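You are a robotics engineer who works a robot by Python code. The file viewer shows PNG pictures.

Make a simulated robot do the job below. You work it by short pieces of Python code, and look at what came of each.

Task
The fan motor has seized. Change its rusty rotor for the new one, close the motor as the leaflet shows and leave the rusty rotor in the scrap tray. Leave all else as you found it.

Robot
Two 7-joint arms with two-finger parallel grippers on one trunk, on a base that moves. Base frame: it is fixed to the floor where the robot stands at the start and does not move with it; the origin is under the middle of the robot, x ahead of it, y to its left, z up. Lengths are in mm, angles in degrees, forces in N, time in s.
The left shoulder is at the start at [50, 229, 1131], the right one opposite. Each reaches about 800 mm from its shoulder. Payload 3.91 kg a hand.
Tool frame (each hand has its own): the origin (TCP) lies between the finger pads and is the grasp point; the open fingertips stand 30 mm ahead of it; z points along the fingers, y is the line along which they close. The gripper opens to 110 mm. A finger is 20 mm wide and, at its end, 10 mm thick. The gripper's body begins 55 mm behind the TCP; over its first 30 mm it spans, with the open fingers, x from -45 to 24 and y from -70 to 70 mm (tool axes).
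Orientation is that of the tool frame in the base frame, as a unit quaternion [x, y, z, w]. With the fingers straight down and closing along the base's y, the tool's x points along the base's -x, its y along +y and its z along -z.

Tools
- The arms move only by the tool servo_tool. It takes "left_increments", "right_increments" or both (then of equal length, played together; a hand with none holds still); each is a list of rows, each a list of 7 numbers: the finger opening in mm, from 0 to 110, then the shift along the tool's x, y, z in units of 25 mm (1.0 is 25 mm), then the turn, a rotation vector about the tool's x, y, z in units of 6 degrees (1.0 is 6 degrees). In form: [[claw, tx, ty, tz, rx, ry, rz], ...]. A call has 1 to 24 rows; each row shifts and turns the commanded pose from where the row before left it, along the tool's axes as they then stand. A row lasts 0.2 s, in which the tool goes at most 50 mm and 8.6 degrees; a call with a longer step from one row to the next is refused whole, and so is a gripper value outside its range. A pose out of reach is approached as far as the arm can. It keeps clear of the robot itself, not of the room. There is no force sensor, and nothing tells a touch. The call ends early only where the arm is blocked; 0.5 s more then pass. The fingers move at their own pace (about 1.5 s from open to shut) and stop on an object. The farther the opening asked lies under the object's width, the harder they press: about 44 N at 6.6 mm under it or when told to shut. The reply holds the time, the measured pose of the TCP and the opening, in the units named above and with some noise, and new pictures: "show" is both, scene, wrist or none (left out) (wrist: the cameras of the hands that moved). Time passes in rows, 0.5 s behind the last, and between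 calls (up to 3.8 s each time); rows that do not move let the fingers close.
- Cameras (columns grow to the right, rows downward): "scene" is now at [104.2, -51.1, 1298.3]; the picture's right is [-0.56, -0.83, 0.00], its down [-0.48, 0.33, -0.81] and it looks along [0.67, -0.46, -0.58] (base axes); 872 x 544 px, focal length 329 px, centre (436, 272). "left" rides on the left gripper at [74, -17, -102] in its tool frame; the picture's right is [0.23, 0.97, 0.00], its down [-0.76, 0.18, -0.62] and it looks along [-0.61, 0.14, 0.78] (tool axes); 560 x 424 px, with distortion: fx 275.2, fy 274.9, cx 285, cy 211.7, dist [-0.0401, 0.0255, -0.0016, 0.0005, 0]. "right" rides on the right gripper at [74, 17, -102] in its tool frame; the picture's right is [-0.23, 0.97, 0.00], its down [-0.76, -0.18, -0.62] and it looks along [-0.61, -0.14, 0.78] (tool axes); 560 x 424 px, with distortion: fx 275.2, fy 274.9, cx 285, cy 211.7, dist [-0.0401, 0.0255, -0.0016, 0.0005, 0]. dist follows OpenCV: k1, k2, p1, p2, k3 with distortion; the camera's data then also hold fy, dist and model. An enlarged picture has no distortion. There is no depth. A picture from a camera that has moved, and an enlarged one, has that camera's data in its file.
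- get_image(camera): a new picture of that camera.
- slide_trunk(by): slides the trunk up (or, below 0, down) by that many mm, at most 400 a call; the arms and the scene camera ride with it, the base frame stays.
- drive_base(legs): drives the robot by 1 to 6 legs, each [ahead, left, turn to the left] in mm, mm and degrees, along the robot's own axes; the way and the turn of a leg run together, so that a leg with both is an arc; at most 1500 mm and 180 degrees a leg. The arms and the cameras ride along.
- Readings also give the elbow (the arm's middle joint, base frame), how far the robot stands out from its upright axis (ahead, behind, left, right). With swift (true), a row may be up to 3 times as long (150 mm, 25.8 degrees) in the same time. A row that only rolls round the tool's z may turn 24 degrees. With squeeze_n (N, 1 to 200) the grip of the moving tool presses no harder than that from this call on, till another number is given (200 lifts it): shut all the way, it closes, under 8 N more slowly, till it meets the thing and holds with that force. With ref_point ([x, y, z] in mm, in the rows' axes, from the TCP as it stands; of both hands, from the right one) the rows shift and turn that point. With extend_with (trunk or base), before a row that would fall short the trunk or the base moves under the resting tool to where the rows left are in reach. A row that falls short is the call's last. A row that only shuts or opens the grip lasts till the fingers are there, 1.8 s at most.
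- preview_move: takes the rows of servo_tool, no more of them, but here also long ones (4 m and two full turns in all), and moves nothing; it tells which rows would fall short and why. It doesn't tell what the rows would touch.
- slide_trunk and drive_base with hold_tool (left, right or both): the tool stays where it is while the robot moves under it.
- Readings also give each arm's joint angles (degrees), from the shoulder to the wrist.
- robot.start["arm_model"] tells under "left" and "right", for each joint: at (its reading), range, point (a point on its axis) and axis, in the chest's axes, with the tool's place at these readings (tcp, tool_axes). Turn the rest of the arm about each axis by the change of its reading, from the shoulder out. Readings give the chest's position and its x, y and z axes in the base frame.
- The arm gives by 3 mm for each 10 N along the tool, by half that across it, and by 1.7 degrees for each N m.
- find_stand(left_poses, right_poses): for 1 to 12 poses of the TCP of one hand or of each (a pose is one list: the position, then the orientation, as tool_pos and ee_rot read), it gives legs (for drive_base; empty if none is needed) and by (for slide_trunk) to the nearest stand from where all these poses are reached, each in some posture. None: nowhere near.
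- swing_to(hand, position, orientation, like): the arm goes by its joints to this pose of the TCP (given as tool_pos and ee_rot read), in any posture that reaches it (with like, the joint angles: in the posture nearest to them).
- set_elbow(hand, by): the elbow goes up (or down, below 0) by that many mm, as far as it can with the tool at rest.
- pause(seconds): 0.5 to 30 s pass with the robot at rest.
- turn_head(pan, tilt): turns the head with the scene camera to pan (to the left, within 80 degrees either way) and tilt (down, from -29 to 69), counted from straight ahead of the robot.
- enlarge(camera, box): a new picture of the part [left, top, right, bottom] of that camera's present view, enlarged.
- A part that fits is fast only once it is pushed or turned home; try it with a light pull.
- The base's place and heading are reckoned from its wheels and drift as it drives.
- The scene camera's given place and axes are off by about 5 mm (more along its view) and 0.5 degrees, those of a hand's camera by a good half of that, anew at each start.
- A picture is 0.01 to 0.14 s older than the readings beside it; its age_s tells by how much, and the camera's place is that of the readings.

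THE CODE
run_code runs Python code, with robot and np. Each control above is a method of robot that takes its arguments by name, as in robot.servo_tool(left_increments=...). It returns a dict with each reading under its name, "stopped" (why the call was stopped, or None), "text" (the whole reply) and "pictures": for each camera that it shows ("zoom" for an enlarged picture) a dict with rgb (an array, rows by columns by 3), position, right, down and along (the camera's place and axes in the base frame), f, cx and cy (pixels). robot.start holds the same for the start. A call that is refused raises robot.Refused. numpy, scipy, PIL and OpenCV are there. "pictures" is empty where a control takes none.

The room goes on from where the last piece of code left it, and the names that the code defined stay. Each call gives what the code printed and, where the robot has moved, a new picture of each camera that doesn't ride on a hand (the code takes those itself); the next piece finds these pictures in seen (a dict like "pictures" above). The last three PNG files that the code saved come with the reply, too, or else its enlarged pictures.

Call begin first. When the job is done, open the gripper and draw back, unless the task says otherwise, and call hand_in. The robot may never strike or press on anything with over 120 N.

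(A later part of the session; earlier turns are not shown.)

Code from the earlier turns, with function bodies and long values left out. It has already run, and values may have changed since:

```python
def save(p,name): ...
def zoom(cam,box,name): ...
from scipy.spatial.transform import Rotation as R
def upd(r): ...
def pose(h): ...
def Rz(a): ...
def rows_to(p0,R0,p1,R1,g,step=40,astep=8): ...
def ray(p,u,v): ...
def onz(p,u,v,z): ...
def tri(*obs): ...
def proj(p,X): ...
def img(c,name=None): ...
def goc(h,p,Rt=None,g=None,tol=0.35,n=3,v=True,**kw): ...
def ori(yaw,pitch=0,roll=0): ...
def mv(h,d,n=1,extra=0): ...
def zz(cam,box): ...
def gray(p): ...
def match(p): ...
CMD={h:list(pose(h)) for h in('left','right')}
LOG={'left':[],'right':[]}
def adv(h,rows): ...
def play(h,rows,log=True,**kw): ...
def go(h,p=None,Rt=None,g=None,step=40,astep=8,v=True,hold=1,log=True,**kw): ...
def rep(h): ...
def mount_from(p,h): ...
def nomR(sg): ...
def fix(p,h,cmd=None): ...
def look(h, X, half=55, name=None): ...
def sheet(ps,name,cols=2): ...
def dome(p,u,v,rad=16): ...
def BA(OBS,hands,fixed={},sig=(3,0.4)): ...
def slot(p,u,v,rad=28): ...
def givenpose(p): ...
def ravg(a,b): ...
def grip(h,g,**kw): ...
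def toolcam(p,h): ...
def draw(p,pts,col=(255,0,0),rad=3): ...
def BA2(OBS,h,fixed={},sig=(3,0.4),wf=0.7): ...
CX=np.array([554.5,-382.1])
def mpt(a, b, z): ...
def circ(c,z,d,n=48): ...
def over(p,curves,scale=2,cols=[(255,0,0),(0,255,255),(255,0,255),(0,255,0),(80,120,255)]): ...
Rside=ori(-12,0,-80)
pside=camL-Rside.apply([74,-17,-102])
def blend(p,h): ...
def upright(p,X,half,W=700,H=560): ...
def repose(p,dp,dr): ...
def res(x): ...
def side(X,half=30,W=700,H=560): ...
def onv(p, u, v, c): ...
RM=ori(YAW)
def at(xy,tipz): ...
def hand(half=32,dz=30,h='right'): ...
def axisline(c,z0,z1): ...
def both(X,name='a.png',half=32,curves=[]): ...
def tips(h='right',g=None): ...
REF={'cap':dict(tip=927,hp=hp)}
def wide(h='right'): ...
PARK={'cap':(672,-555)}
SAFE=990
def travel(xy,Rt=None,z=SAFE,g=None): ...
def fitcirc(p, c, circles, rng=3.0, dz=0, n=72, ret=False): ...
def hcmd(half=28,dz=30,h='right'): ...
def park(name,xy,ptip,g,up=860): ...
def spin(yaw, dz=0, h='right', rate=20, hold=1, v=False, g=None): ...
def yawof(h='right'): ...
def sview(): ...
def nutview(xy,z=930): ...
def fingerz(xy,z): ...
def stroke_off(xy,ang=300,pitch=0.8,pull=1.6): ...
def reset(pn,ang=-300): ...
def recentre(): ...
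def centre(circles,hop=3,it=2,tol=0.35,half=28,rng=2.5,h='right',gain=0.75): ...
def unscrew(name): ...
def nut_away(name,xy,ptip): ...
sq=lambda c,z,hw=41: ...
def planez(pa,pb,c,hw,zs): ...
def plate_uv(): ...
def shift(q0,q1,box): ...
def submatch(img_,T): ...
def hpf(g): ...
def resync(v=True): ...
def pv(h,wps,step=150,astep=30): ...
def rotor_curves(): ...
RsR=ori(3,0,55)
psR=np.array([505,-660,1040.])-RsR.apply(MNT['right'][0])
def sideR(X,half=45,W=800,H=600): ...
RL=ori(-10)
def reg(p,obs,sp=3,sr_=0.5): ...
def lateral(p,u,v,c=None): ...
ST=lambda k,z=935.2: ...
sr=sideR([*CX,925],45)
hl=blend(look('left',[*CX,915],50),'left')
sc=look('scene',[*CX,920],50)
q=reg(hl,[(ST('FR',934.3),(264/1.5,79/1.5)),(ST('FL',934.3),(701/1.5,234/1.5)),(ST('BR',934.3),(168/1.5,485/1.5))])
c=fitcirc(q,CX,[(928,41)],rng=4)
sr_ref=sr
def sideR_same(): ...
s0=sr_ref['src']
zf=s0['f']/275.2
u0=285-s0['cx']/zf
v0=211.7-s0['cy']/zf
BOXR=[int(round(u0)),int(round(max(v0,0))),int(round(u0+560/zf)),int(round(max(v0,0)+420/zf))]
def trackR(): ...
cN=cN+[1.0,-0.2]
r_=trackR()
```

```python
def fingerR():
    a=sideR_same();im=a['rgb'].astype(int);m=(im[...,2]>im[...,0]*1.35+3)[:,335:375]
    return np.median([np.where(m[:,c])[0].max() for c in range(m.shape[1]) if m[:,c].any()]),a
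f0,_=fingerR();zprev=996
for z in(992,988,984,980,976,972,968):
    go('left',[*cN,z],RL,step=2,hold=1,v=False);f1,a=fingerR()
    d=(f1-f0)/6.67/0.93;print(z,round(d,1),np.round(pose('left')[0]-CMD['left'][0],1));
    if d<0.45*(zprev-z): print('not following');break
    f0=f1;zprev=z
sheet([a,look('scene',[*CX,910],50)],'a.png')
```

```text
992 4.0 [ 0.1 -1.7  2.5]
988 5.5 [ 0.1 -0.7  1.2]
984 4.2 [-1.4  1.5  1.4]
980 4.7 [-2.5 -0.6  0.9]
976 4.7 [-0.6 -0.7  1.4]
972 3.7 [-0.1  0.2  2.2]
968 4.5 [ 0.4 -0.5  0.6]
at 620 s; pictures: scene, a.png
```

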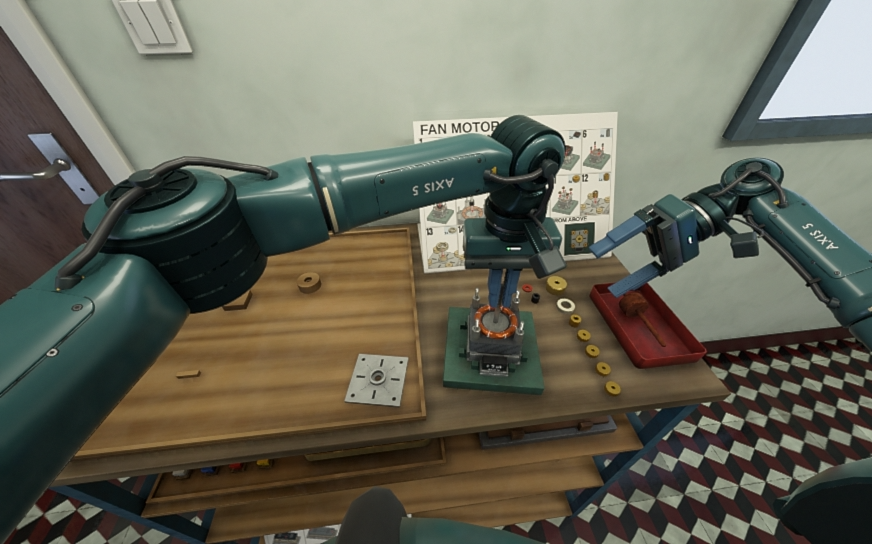

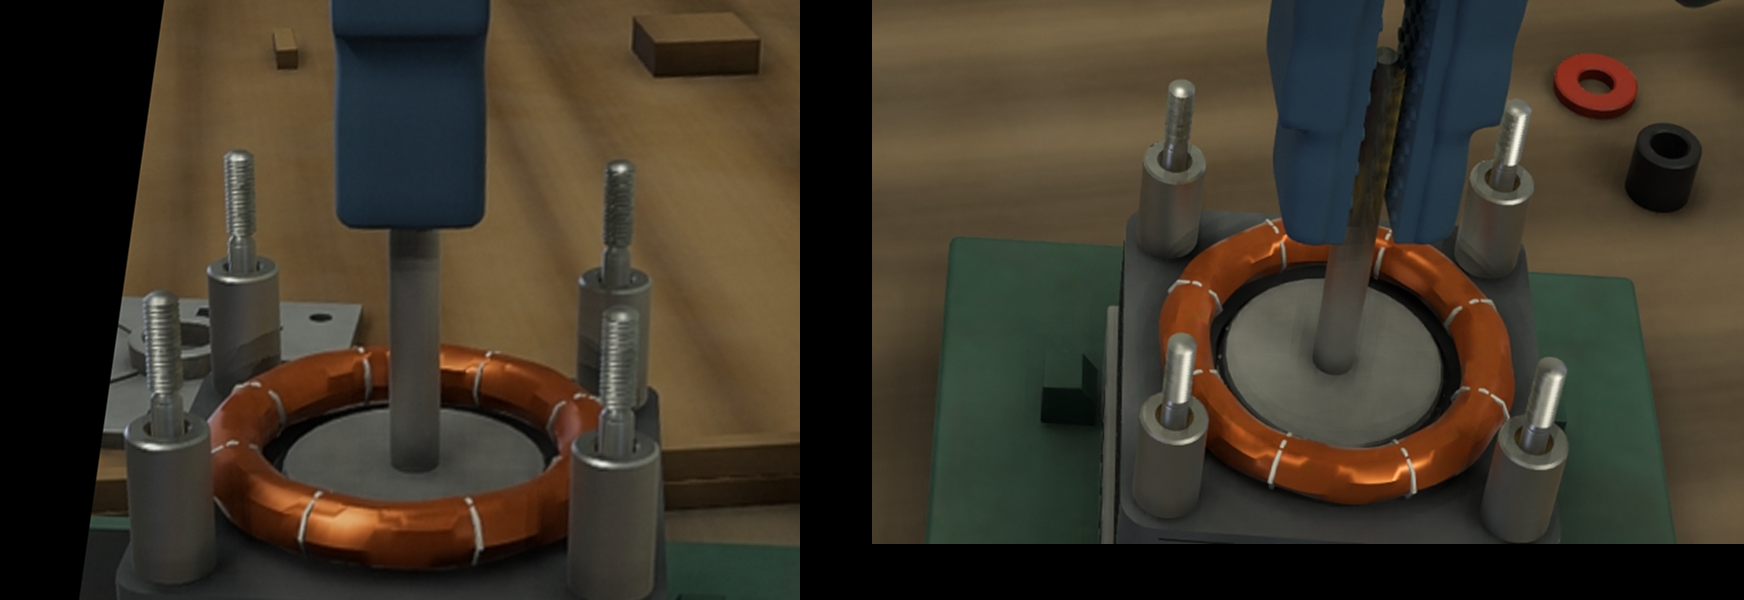

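```python
for z in(965.5,963,961):
    go('left',[*cN,z],RL,step=2.5,hold=2,v=False);f1,a=fingerR()
    d=(f1-f0)/6.67/0.93;print(z,round(d,1),np.round(pose('left')[0]-CMD['left'][0],1));
    if d<0.4*(zprev-z): print('seated');break
    f0=f1;zprev=z
go('left',[*cN,z+2],RL,hold=1,v=False)
grip('left',26)
go('left',[*cN,1030],RL,step=10,hold=0,v=False)
go('left',[540,-200,1080],ori(-5),g=110,step=30,hold=0,v=False)
go('left',[520,0,1080],ori(-5,0,-20),hold=0,v=False)
go('left',pside+[-20,30,90],Rside,hold=0,v=False)
go('left',pside,Rside,step=25,hold=2)
resync()
a=side([*CX,915],48,760,560);b=side([*CX,965],18,760,560)
sheet([a,b,REF['open_side'],REF['open_tip']],'a.png')
```

```text
965.5 2.7 [ 0.8 -1.4  2.6]
963 0.3 [ 0.5 -1.5  4.9]
seated
left cmd [ 587.1 -190.8  933.5] [-80.   0. -12.] meas-cmd [-0.5 -0.1  1.7] [0.1 0.1 0. ] gap 110.0 t 631.4
resync [-3.23  0.29] 0.96
resync [-0.02 -0.05] 0.96
at 631 s; pictures: scene, a.png
```

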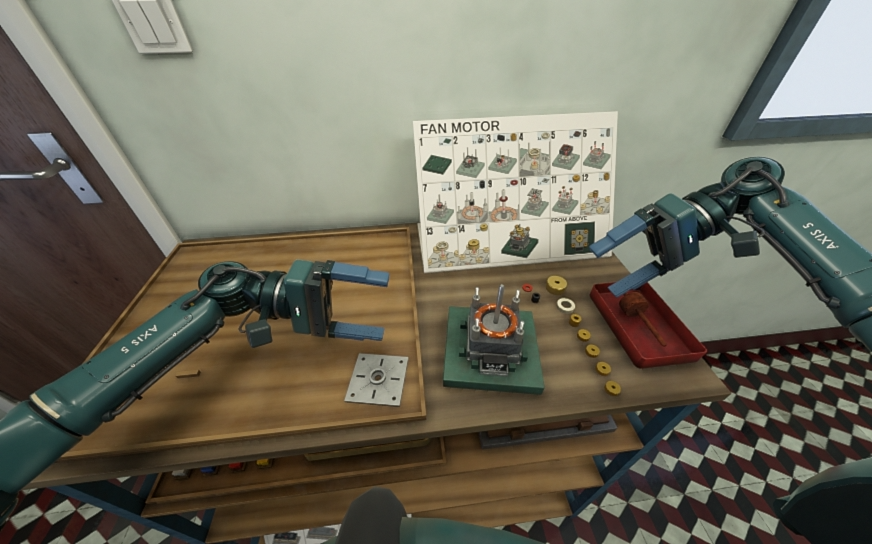

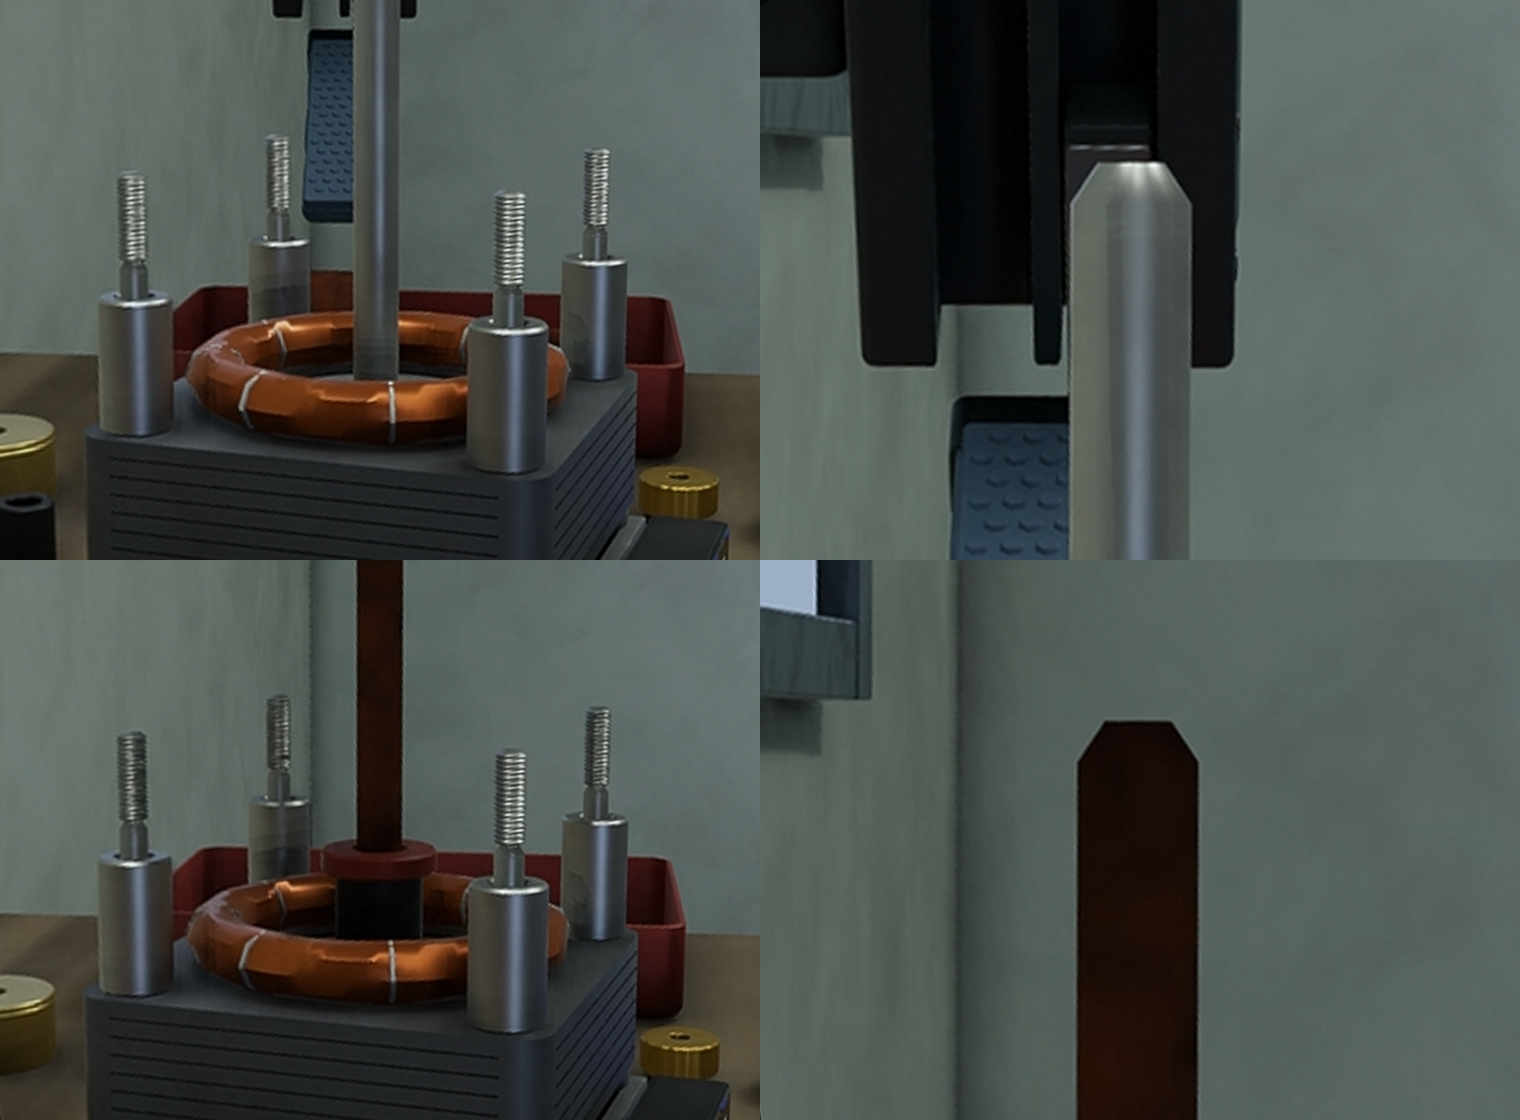

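```python
go('right',psR+[0,0,50],RsR,hold=0,v=False)
go('right',[560,-560,1060],ori(-10,0,20),g=26,hold=0,v=False)
def fetch(name,g,circles,sq,ptip=None,half=22,hover=None):
    xy=PARK[name];ptip=REF[name]['ptip'] if ptip is None else ptip
    top=max(z for z,d in circles)
    travel(xy,g=g)
    go('right',at(xy,top+25),RM,step=30,hold=0,v=False)
    go('right',at(xy,top+3),RM,step=8,hold=2,v=False)
    centre(circles,half=half+4,it=1,tol=0.6,rng=4.5)
    go('right',at(CMD['right'][0],ptip),RM,step=5,hold=2,v=False)
    c,hp=centre(circles,half=half,it=2,tol=0.5)
    grip('right',0,squeeze_n=sq);rep('right')
    h2=hcmd(half)
    go('right',at(CMD['right'][0],ptip+20),step=5,hold=1,v=False)
    h3=hcmd(half)
    sheet([over(hp,[circ(c,*k) for k in circles],1),h2,h3],'b.png',3)
fetch('sleeve',25,[(836.8,14.6),(836.8,9.6)],12,ptip=828.8)
CH=np.array([554.8,-380.2])
travel(CH,z=1000)
go('right',at(CH,985),RM,step=5,hold=2)
resync()
def pair(z=975,half=16):
    s_=side([*CX,z],half,660,525);hp=hcmd(22,38);sheet([s_,over(hp,[],1.25)],'a.png');return s_,hp
s_,hp=pair()
```

```text
off [-0.54  0.06] sc 5.0;
  off [-0.34  0.32] sc 5.1;
right cmd [ 650.  -500.   858.8] [  0.    0.  -15.5] meas-cmd [-1.9 -3.1 -1.2] [ 0.1 -0.  -0.5] gap 14.5 t 641.2
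right cmd [ 554.8 -380.2 1015. ] [  0.    0.  -15.5] meas-cmd [-0.6 -0.5 -2.6] [ 0.1  0.1 -0.4] gap 14.4 t 647.1
resync [ 0.23 -0.23] 0.97
at 647 s; pictures: scene, b.png, a.png
```

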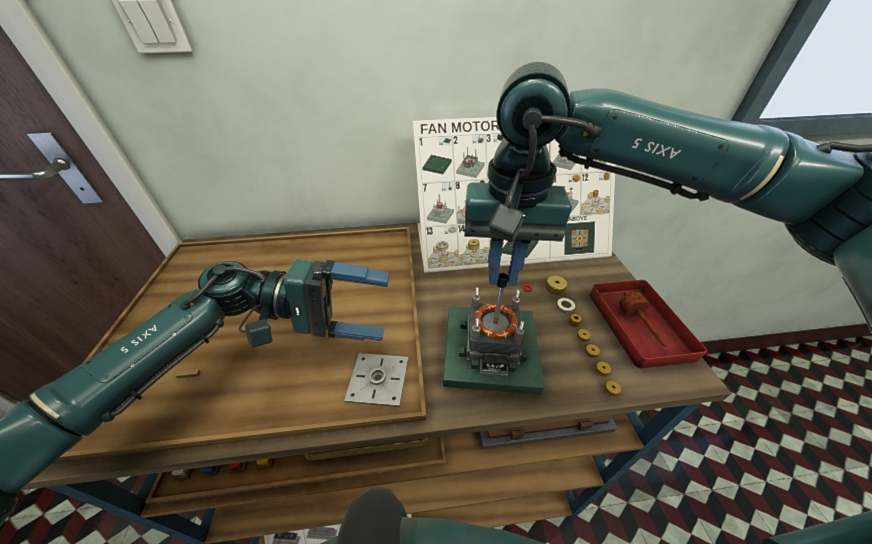

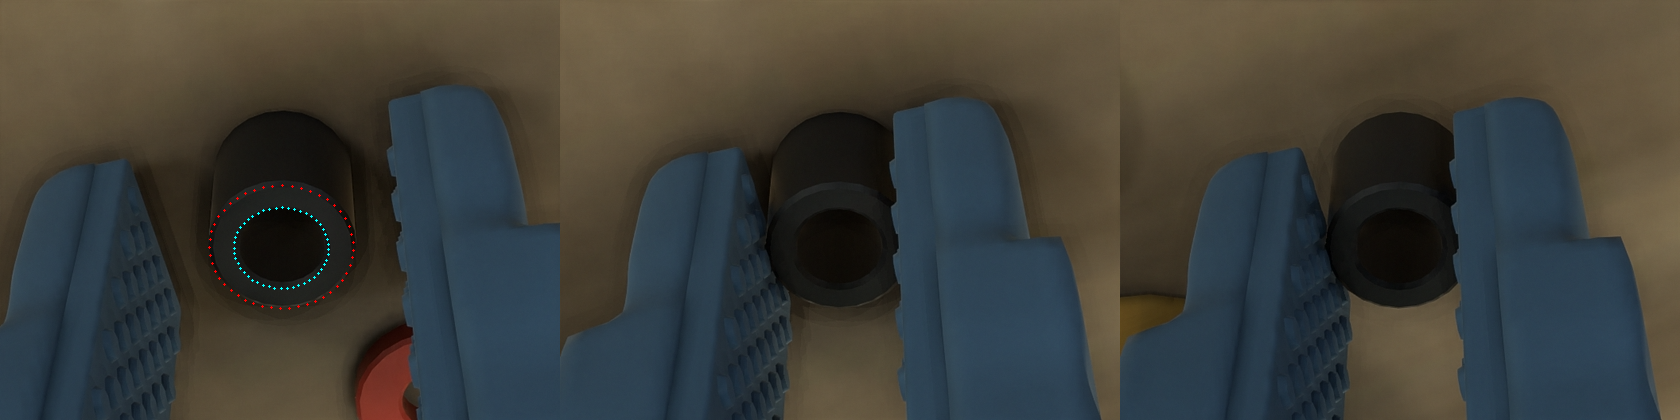

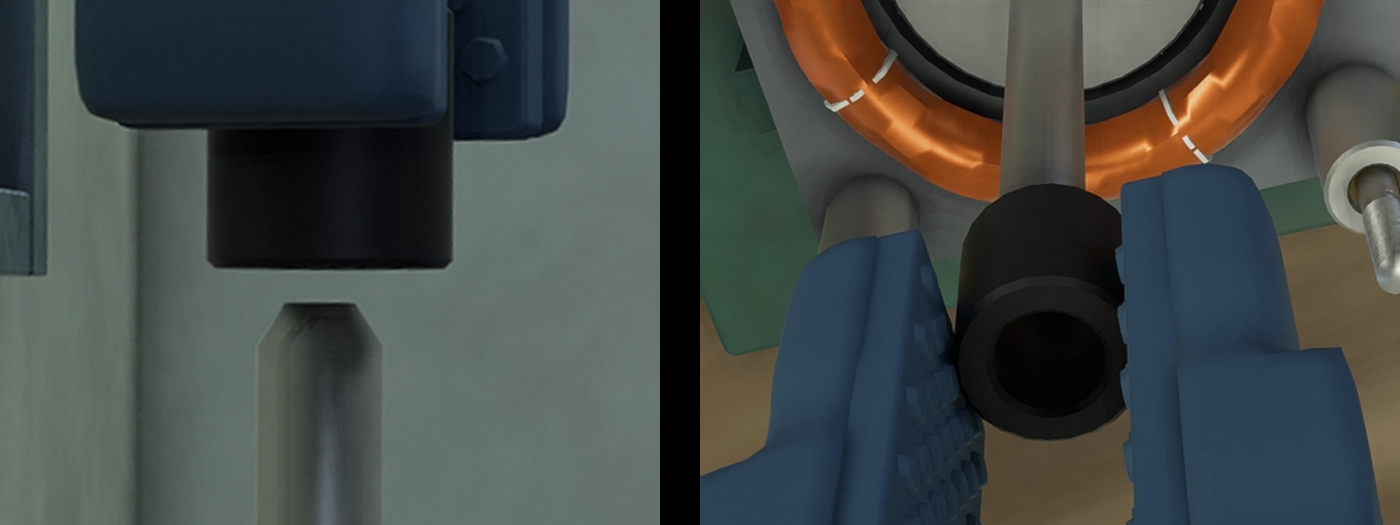

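```python
CH=CH+[0.5,-0.1]
go('right',at(CH,974),RM,step=2.8,hold=1)
s_,hp=pair(968)
```

```text
right cmd [ 555.3 -380.3 1004. ] [  0.    0.  -15.5] meas-cmd [-1.6 -1.9 -0.4] [ 0.1 -0.  -0.5] gap 14.4 t 648.2
at 648 s; pictures: scene, a.png
```

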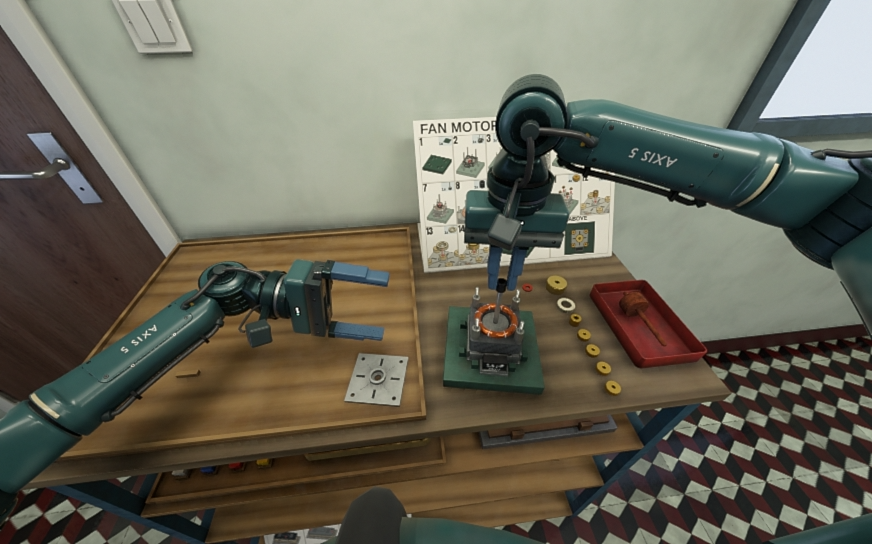

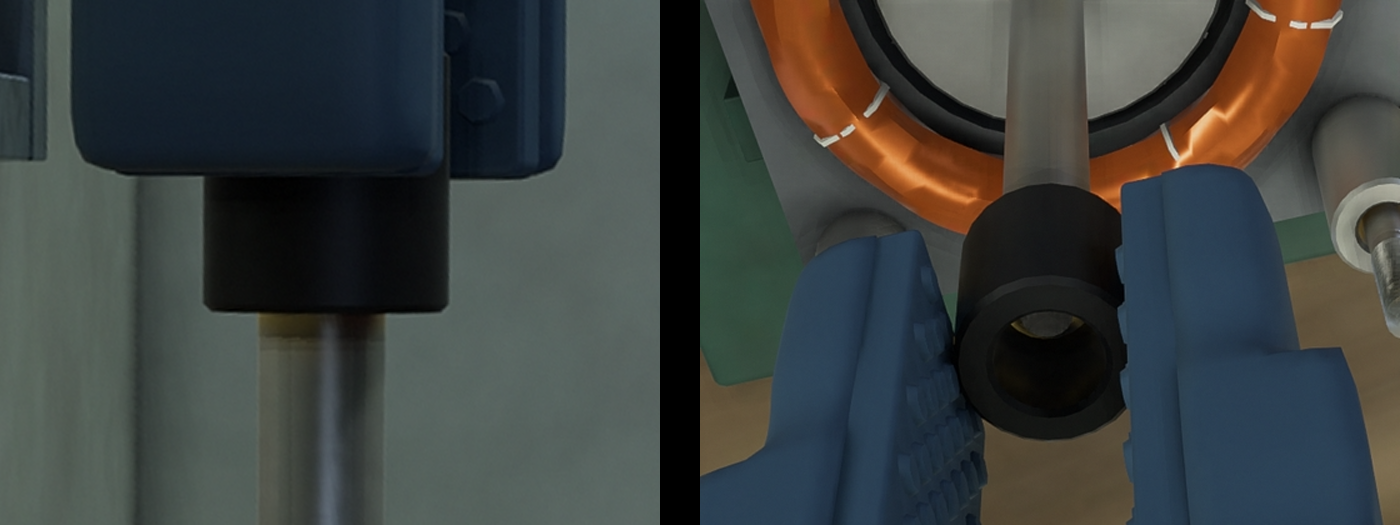

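```python
go('right',at(CH,908),RM,step=5,hold=0,v=False)
go('right',at(CH,902.3),RM,step=3,hold=2)
grip('right',24)
go('right',at(CH,SAFE),RM,step=12,hold=1,v=False)
resync(False)
sheet([side([*CX,908],18,760,560),REF['open_side2']],'c.png')
fetch('washer',30,[(824.8,19.6),(824.8,9.6)],12,ptip=820.0)
travel(CH,z=990)
go('right',at(CH,976),RM,step=4,hold=2)
resync()
s_,hp=pair()
```

```text
right cmd [ 555.3 -380.3  932.3] [  0.    0.  -15.5] meas-cmd [-1.3 -2.6  0.4] [ 0.1 -0.  -0.5] gap 14.4 t 652.2
STOPPED stopped in row 4 (right hand): the arm was blocked; the commanded pose is now the measured one
t: 658.9
left_tool_pos: [585.5, -190.1, 934.3]
left_ee_rot: [0.08, 0.762, -0.64, -0.067]
left_finger_gap: 110.0
left_joint angles: [48.3, 34.6, -56.8, 84.3, -45.9, 63.8, -172.5]
left_elbow: [382.7, 170.4, 964.9]
right_tool_pos: [686.9, -495.8, 894.9]
right_ee_rot: [0.147, 0.989, -0.021, 0.009]
right_finger_gap: 29.6
right_joint angles: [81.3, 40.0, -84.7, 73.4, -98.7, 88.6, -130.0]
right_elbow: [423.6, -637.6, 1094.0]
right joints allow a turn about the tool's z of: [300.0, -40.0]
trunk travel left (down, up): [-355.0, 148.0]
robot x, y, heading: [128.5, -221.6, -0.1]
stands out: [608.0, 295.0, 466.0, 477.0]
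chest position: [126.9, -222.6, 1134.2]
chest axes: [[1.0, -0.0014, 0.001], [0.0014, 1.0, -0.0001], [-0.001, 0.0001, 1.0]]
head pan, tilt: [-10.1, 41.9]
stopped in row 4 (right hand): the arm was blocked; the commanded pose is now the measured one
Traceback (most recent call last):
  File "code101", line 8, in <module>
    fetch('washer',30,[(824.8,19.6),(824.8,9.6)],12,ptip=820.0)
    ~~~~~^^^^^^^^^^^^^^^^^^^^^^^^^^^^^^^^^^^^^^^^^^^^^^^^^^^^^^
  File "code99", line 9, in fetch
    go('right',at(xy,top+3),RM,step=8,hold=2,v=False)
    ~~^^^^^^^^^^^^^^^^^^^^^^^^^^^^^^^^^^^^^^^^^^^^^^^
  File "code18", line 24, in go
    r=play(h,rows,log=log,**kw)
  File "code18", line 14, in play
    print('STOPPED',r['stopped']); print(r['text']); raise RuntimeError('stopped')
                                                     ^^^^^^^^^^^^^^^^^^^^^^^^^^^^^
RuntimeError: stopped
at 659 s; pictures: scene, c.png
```

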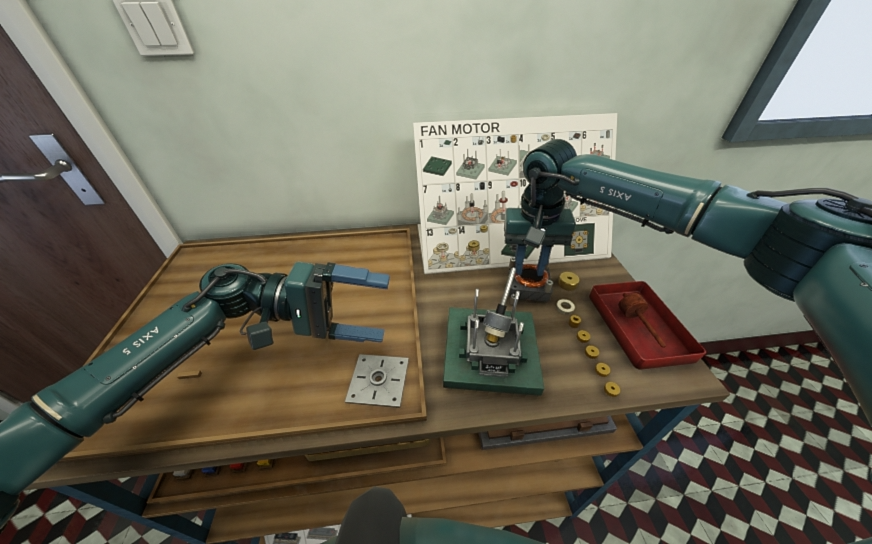

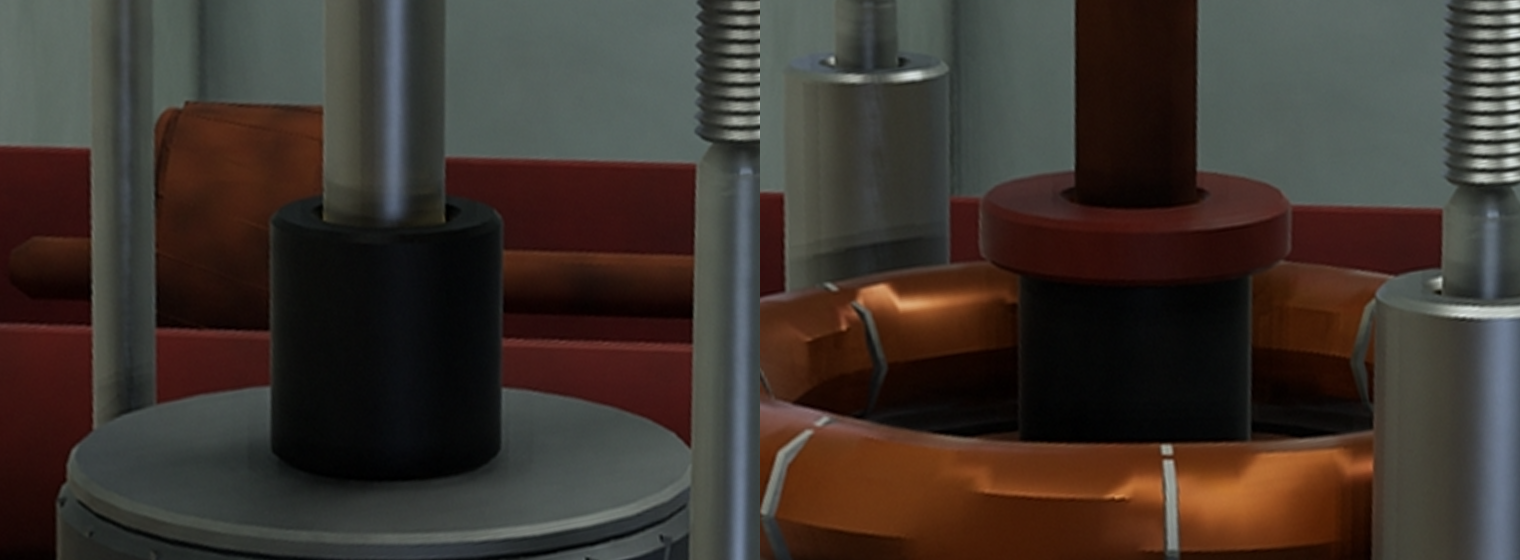

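```python
CMD['right']=list(pose('right'));rep('right')
a=look('scene',[660,-490,850],75);b=look('scene',[*CX,890],75)
sheet([a,b],'a.png')
save(dict(rgb=over(wide(),[],2)),'b.png')
sheet([side([670,-490,860],70,900,650),side([*CX,900],75,900,650)],'c.png')
```

```text
right cmd [ 686.9 -495.8  894.9] [ -2.2  -1.4 -16.9] meas-cmd [0. 0. 0.] [0. 0. 0.] gap 29.6 t 658.9
at 659 s; pictures: a.png, b.png, c.png
```

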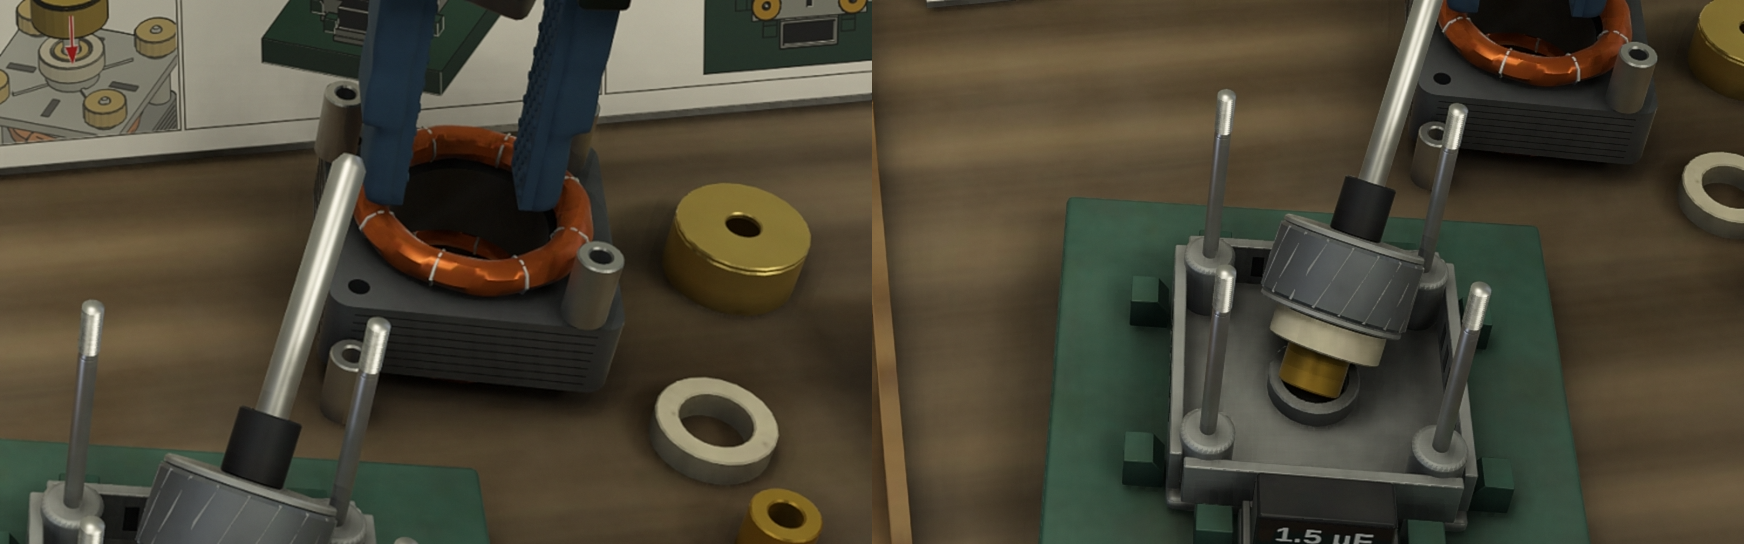

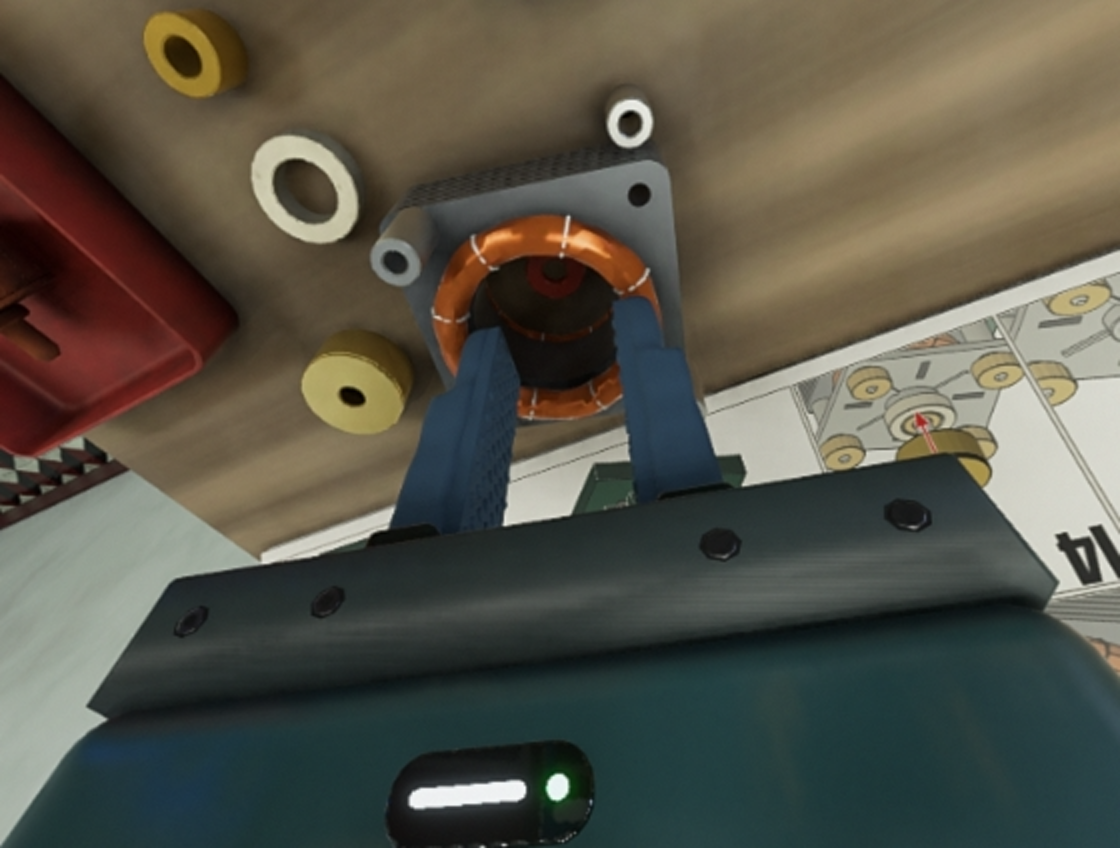

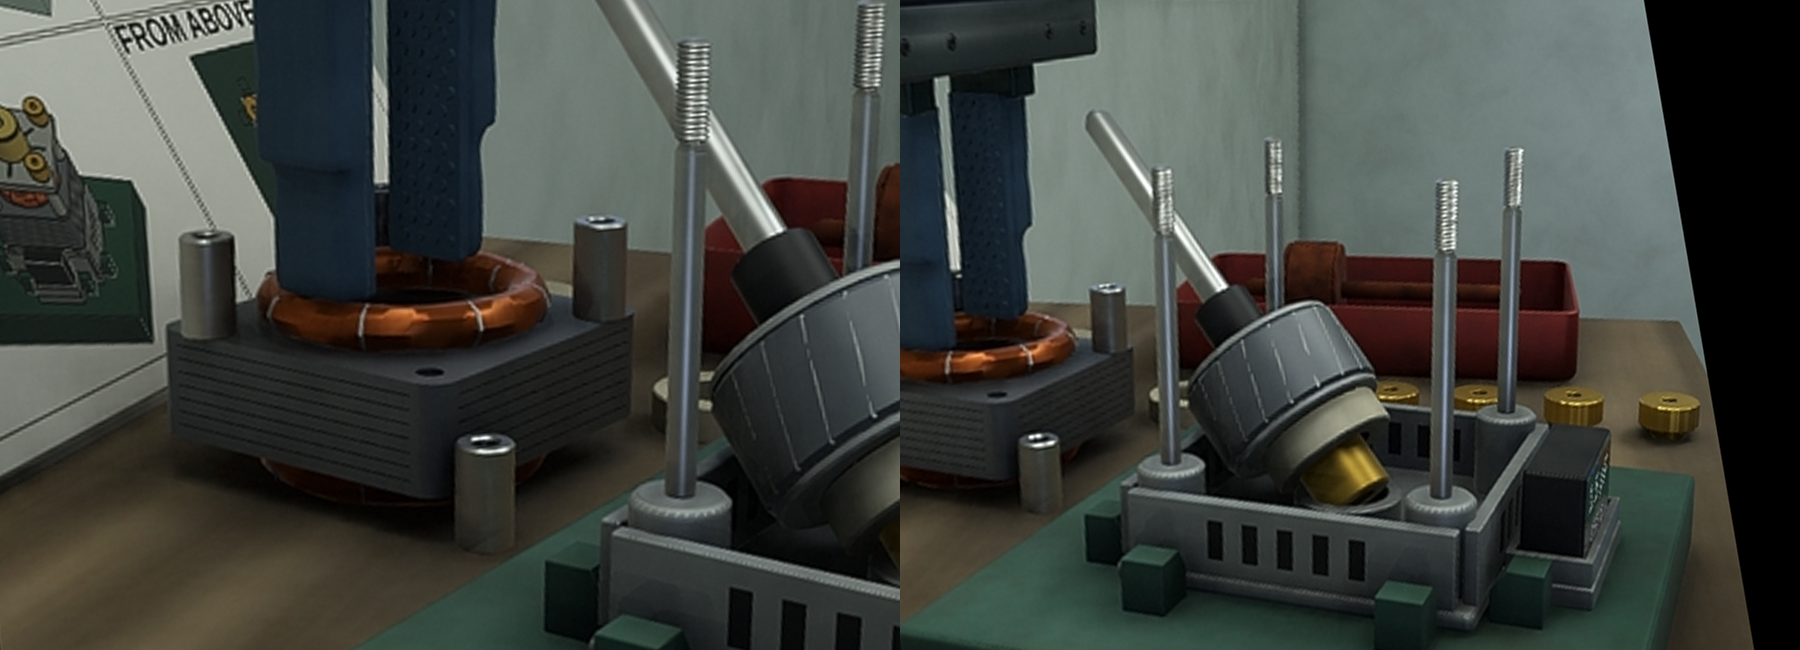

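```python
grip('right',12);rep('right')
p=CMD['right'][0].copy()
go('right',p+[0,0,15],step=4,hold=2)
a=side([670,-490,860],70,900,650)
save(a,'a.png')
```

```text
right cmd [ 686.9 -495.8  894.9] [ -2.2  -1.4 -16.9] meas-cmd [ 0.2 -0.4 -0.3] [-0.1  0.2  0.2] gap 13.1 t 660.4
right cmd [ 686.9 -495.8  909.9] [ -2.2  -1.4 -16.9] meas-cmd [ 0.2 -1.3 -4.1] [-0.4  0.3  0.2] gap 12.9 t 662.0
at 662 s; pictures: scene, a.png
```

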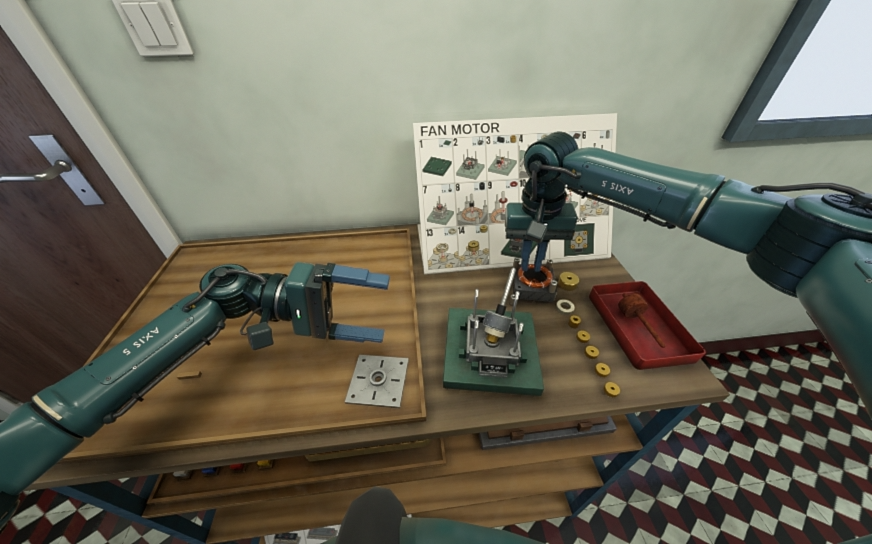

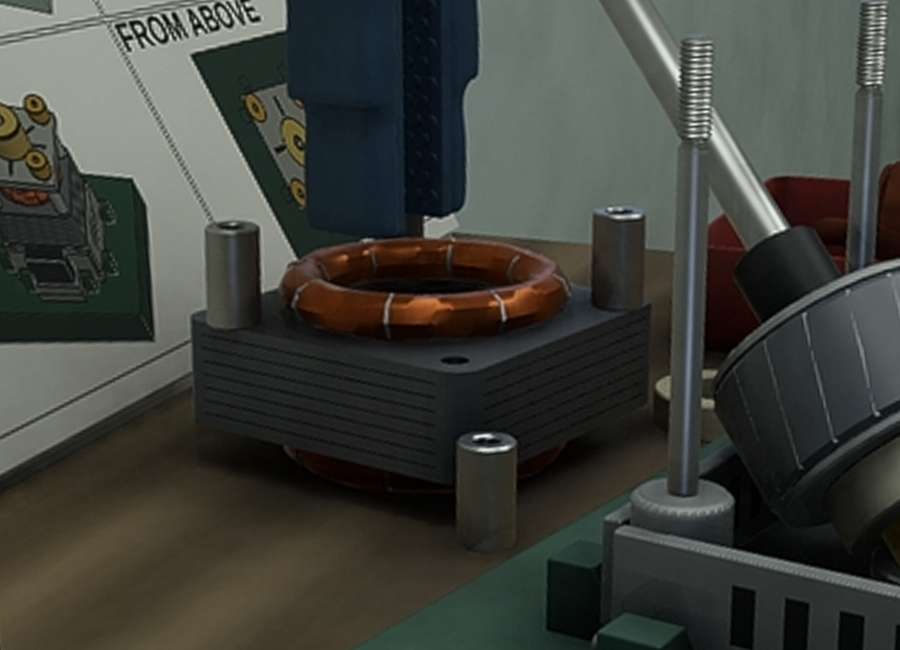

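```python
p=CMD['right'][0].copy()
go('right',[684,-500,960],step=12,hold=0,v=False)
LOG['right']=[]
go('right',[680,-500,1000],RM,g=60,step=15,hold=2)
v1=blend(look('right',[675,-505,850],75),'right')
go('right',[660,-540,1010],RM,step=15,hold=2)
v2=blend(look('right',[675,-505,850],75),'right')
go('right',[640,-470,1030],RM,step=15,hold=2)
v3=blend(look('right',[675,-505,850],75),'right')
go('right',[560,-420,1040],RM,step=25,hold=2)
v4=blend(look('right',[570,-385,880],65),'right')
sheet([over(v,[],1.5) for v in(v1,v2,v3,v4)],'a.png')
L=LOG['right'];print(np.mean([l[2]-l[0] for l in L],0),np.mean([np.degrees((l[3]*l[1].inv()).as_rotvec()) for l in L],0))
```

```text
right cmd [ 680. -500. 1000.] [  0.    0.  -15.5] meas-cmd [ 1.  -0.6 -4.6] [-0.5  0.5  0.2] gap 60.1 t 665.1
right cmd [ 660. -540. 1010.] [  0.    0.  -15.5] meas-cmd [ 0.7 -1.1 -4. ] [-0.6  0.4 -0. ] gap 60.1 t 666.4
right cmd [ 640. -470. 1030.] [  0.    0.  -15.5] meas-cmd [ 1.6 -1.6 -5.1] [-0.6  0.4 -0. ] gap 60.1 t 668.1
right cmd [ 560. -420. 1040.] [  0.    0.  -15.5] meas-cmd [ 0.5  1.  -5.2] [-0.2  0.3 -0. ] gap 60.1 t 669.7
[ 0.95  -0.575 -4.725] [-0.49293173  0.41400241  0.04192582]
at 670 s; pictures: scene, a.png
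```

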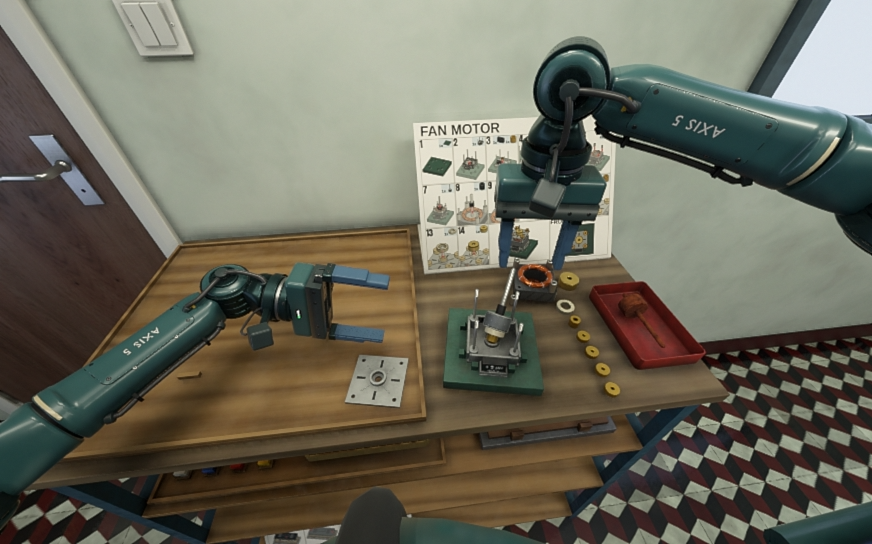

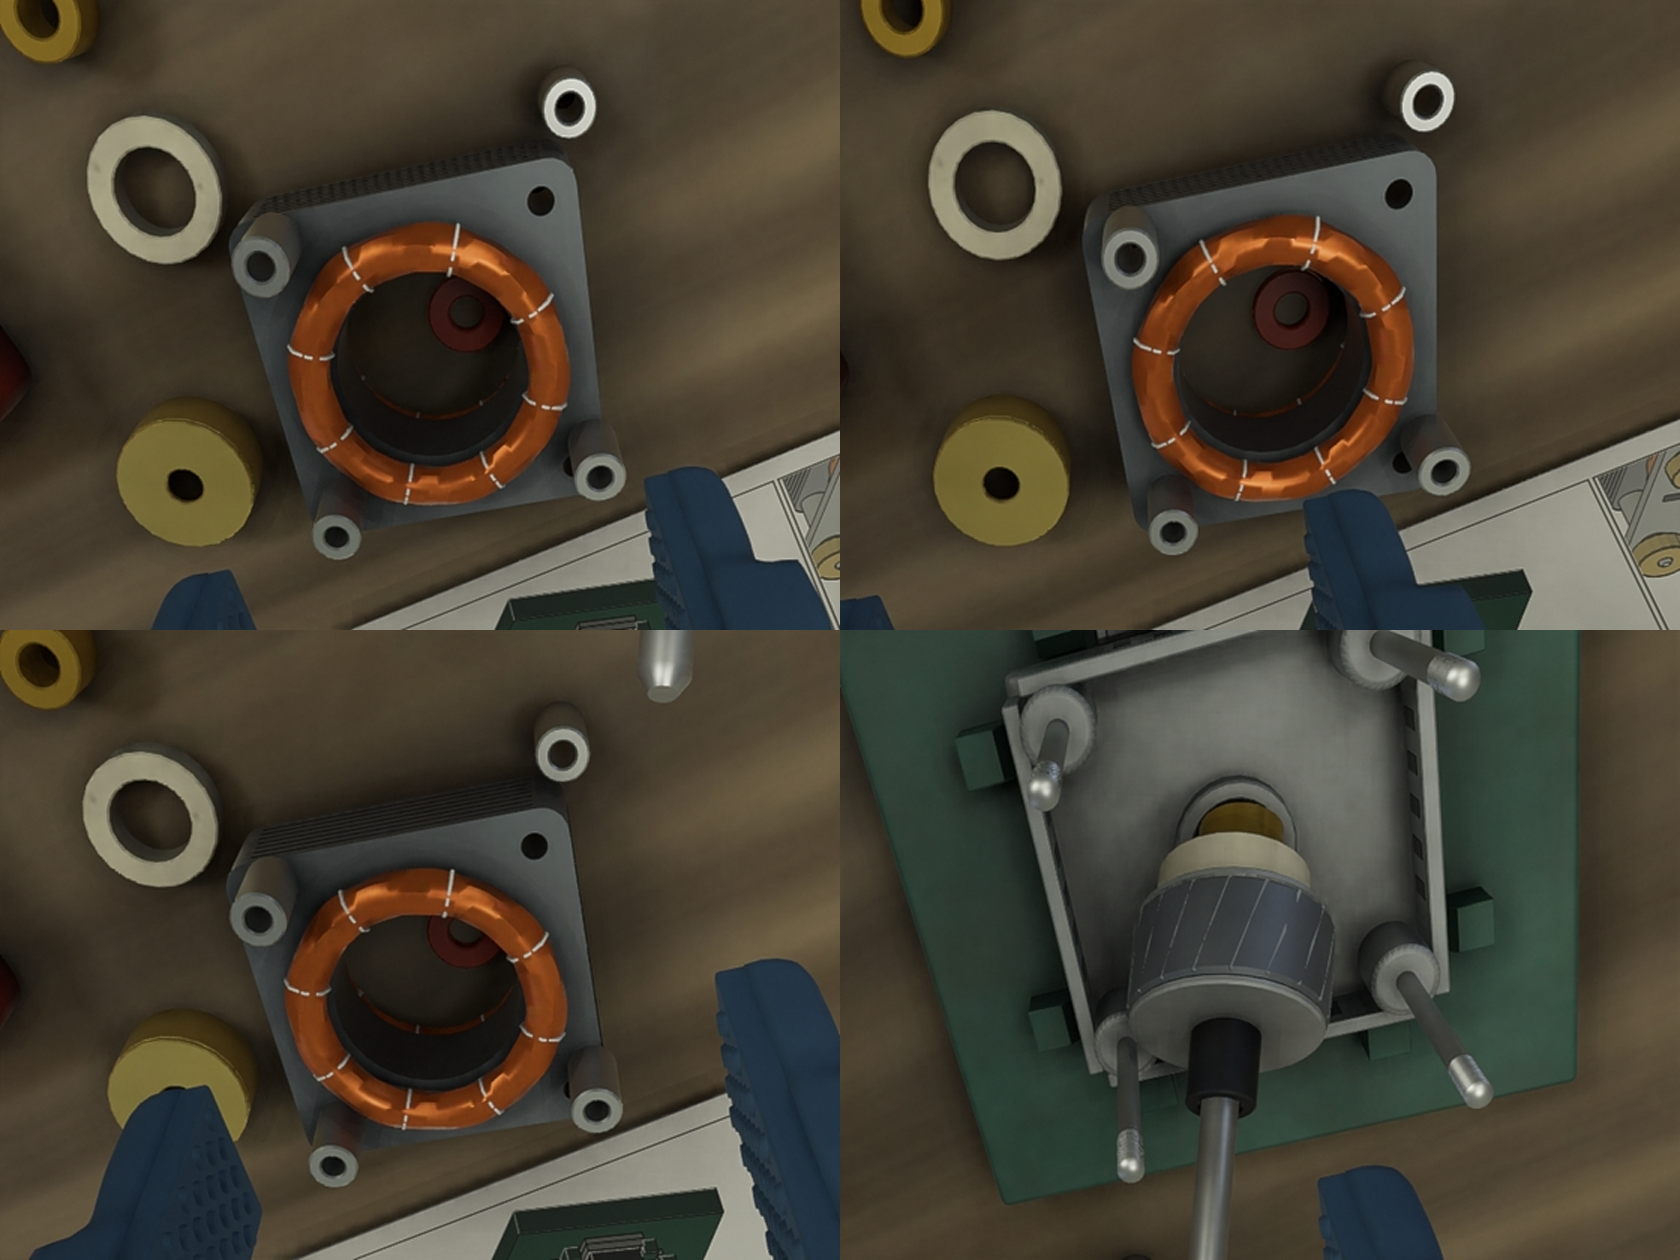

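```python
br=np.mean([(l[3]*l[1].inv()).as_rotvec() for l in L],0)
CMD['right']=[CMD['right'][0]+[0.95,-0.6,-4.9],R.from_rotvec(br)*CMD['right'][1]];LOG['right']=[]
go('right',[560,-400,1040],RM,hold=2)
s1=side([580,-385,905],62,1000,800)
s2=side([*CX,862],22,800,600)
h1=blend(look('right',[585,-392,905],70),'right')
sheet([s1,over(h1,[],1.7)],'a.png');sheet([s2,look('scene',[*CX,862],24)],'b.png')
```

```text
right cmd [ 560. -400. 1040.] [  0.    0.  -15.5] meas-cmd [-0.9  0.8  0. ] [0.2 0.1 0.1] gap 60.1 t 670.5
at 670 s; pictures: scene, a.png, b.png
```

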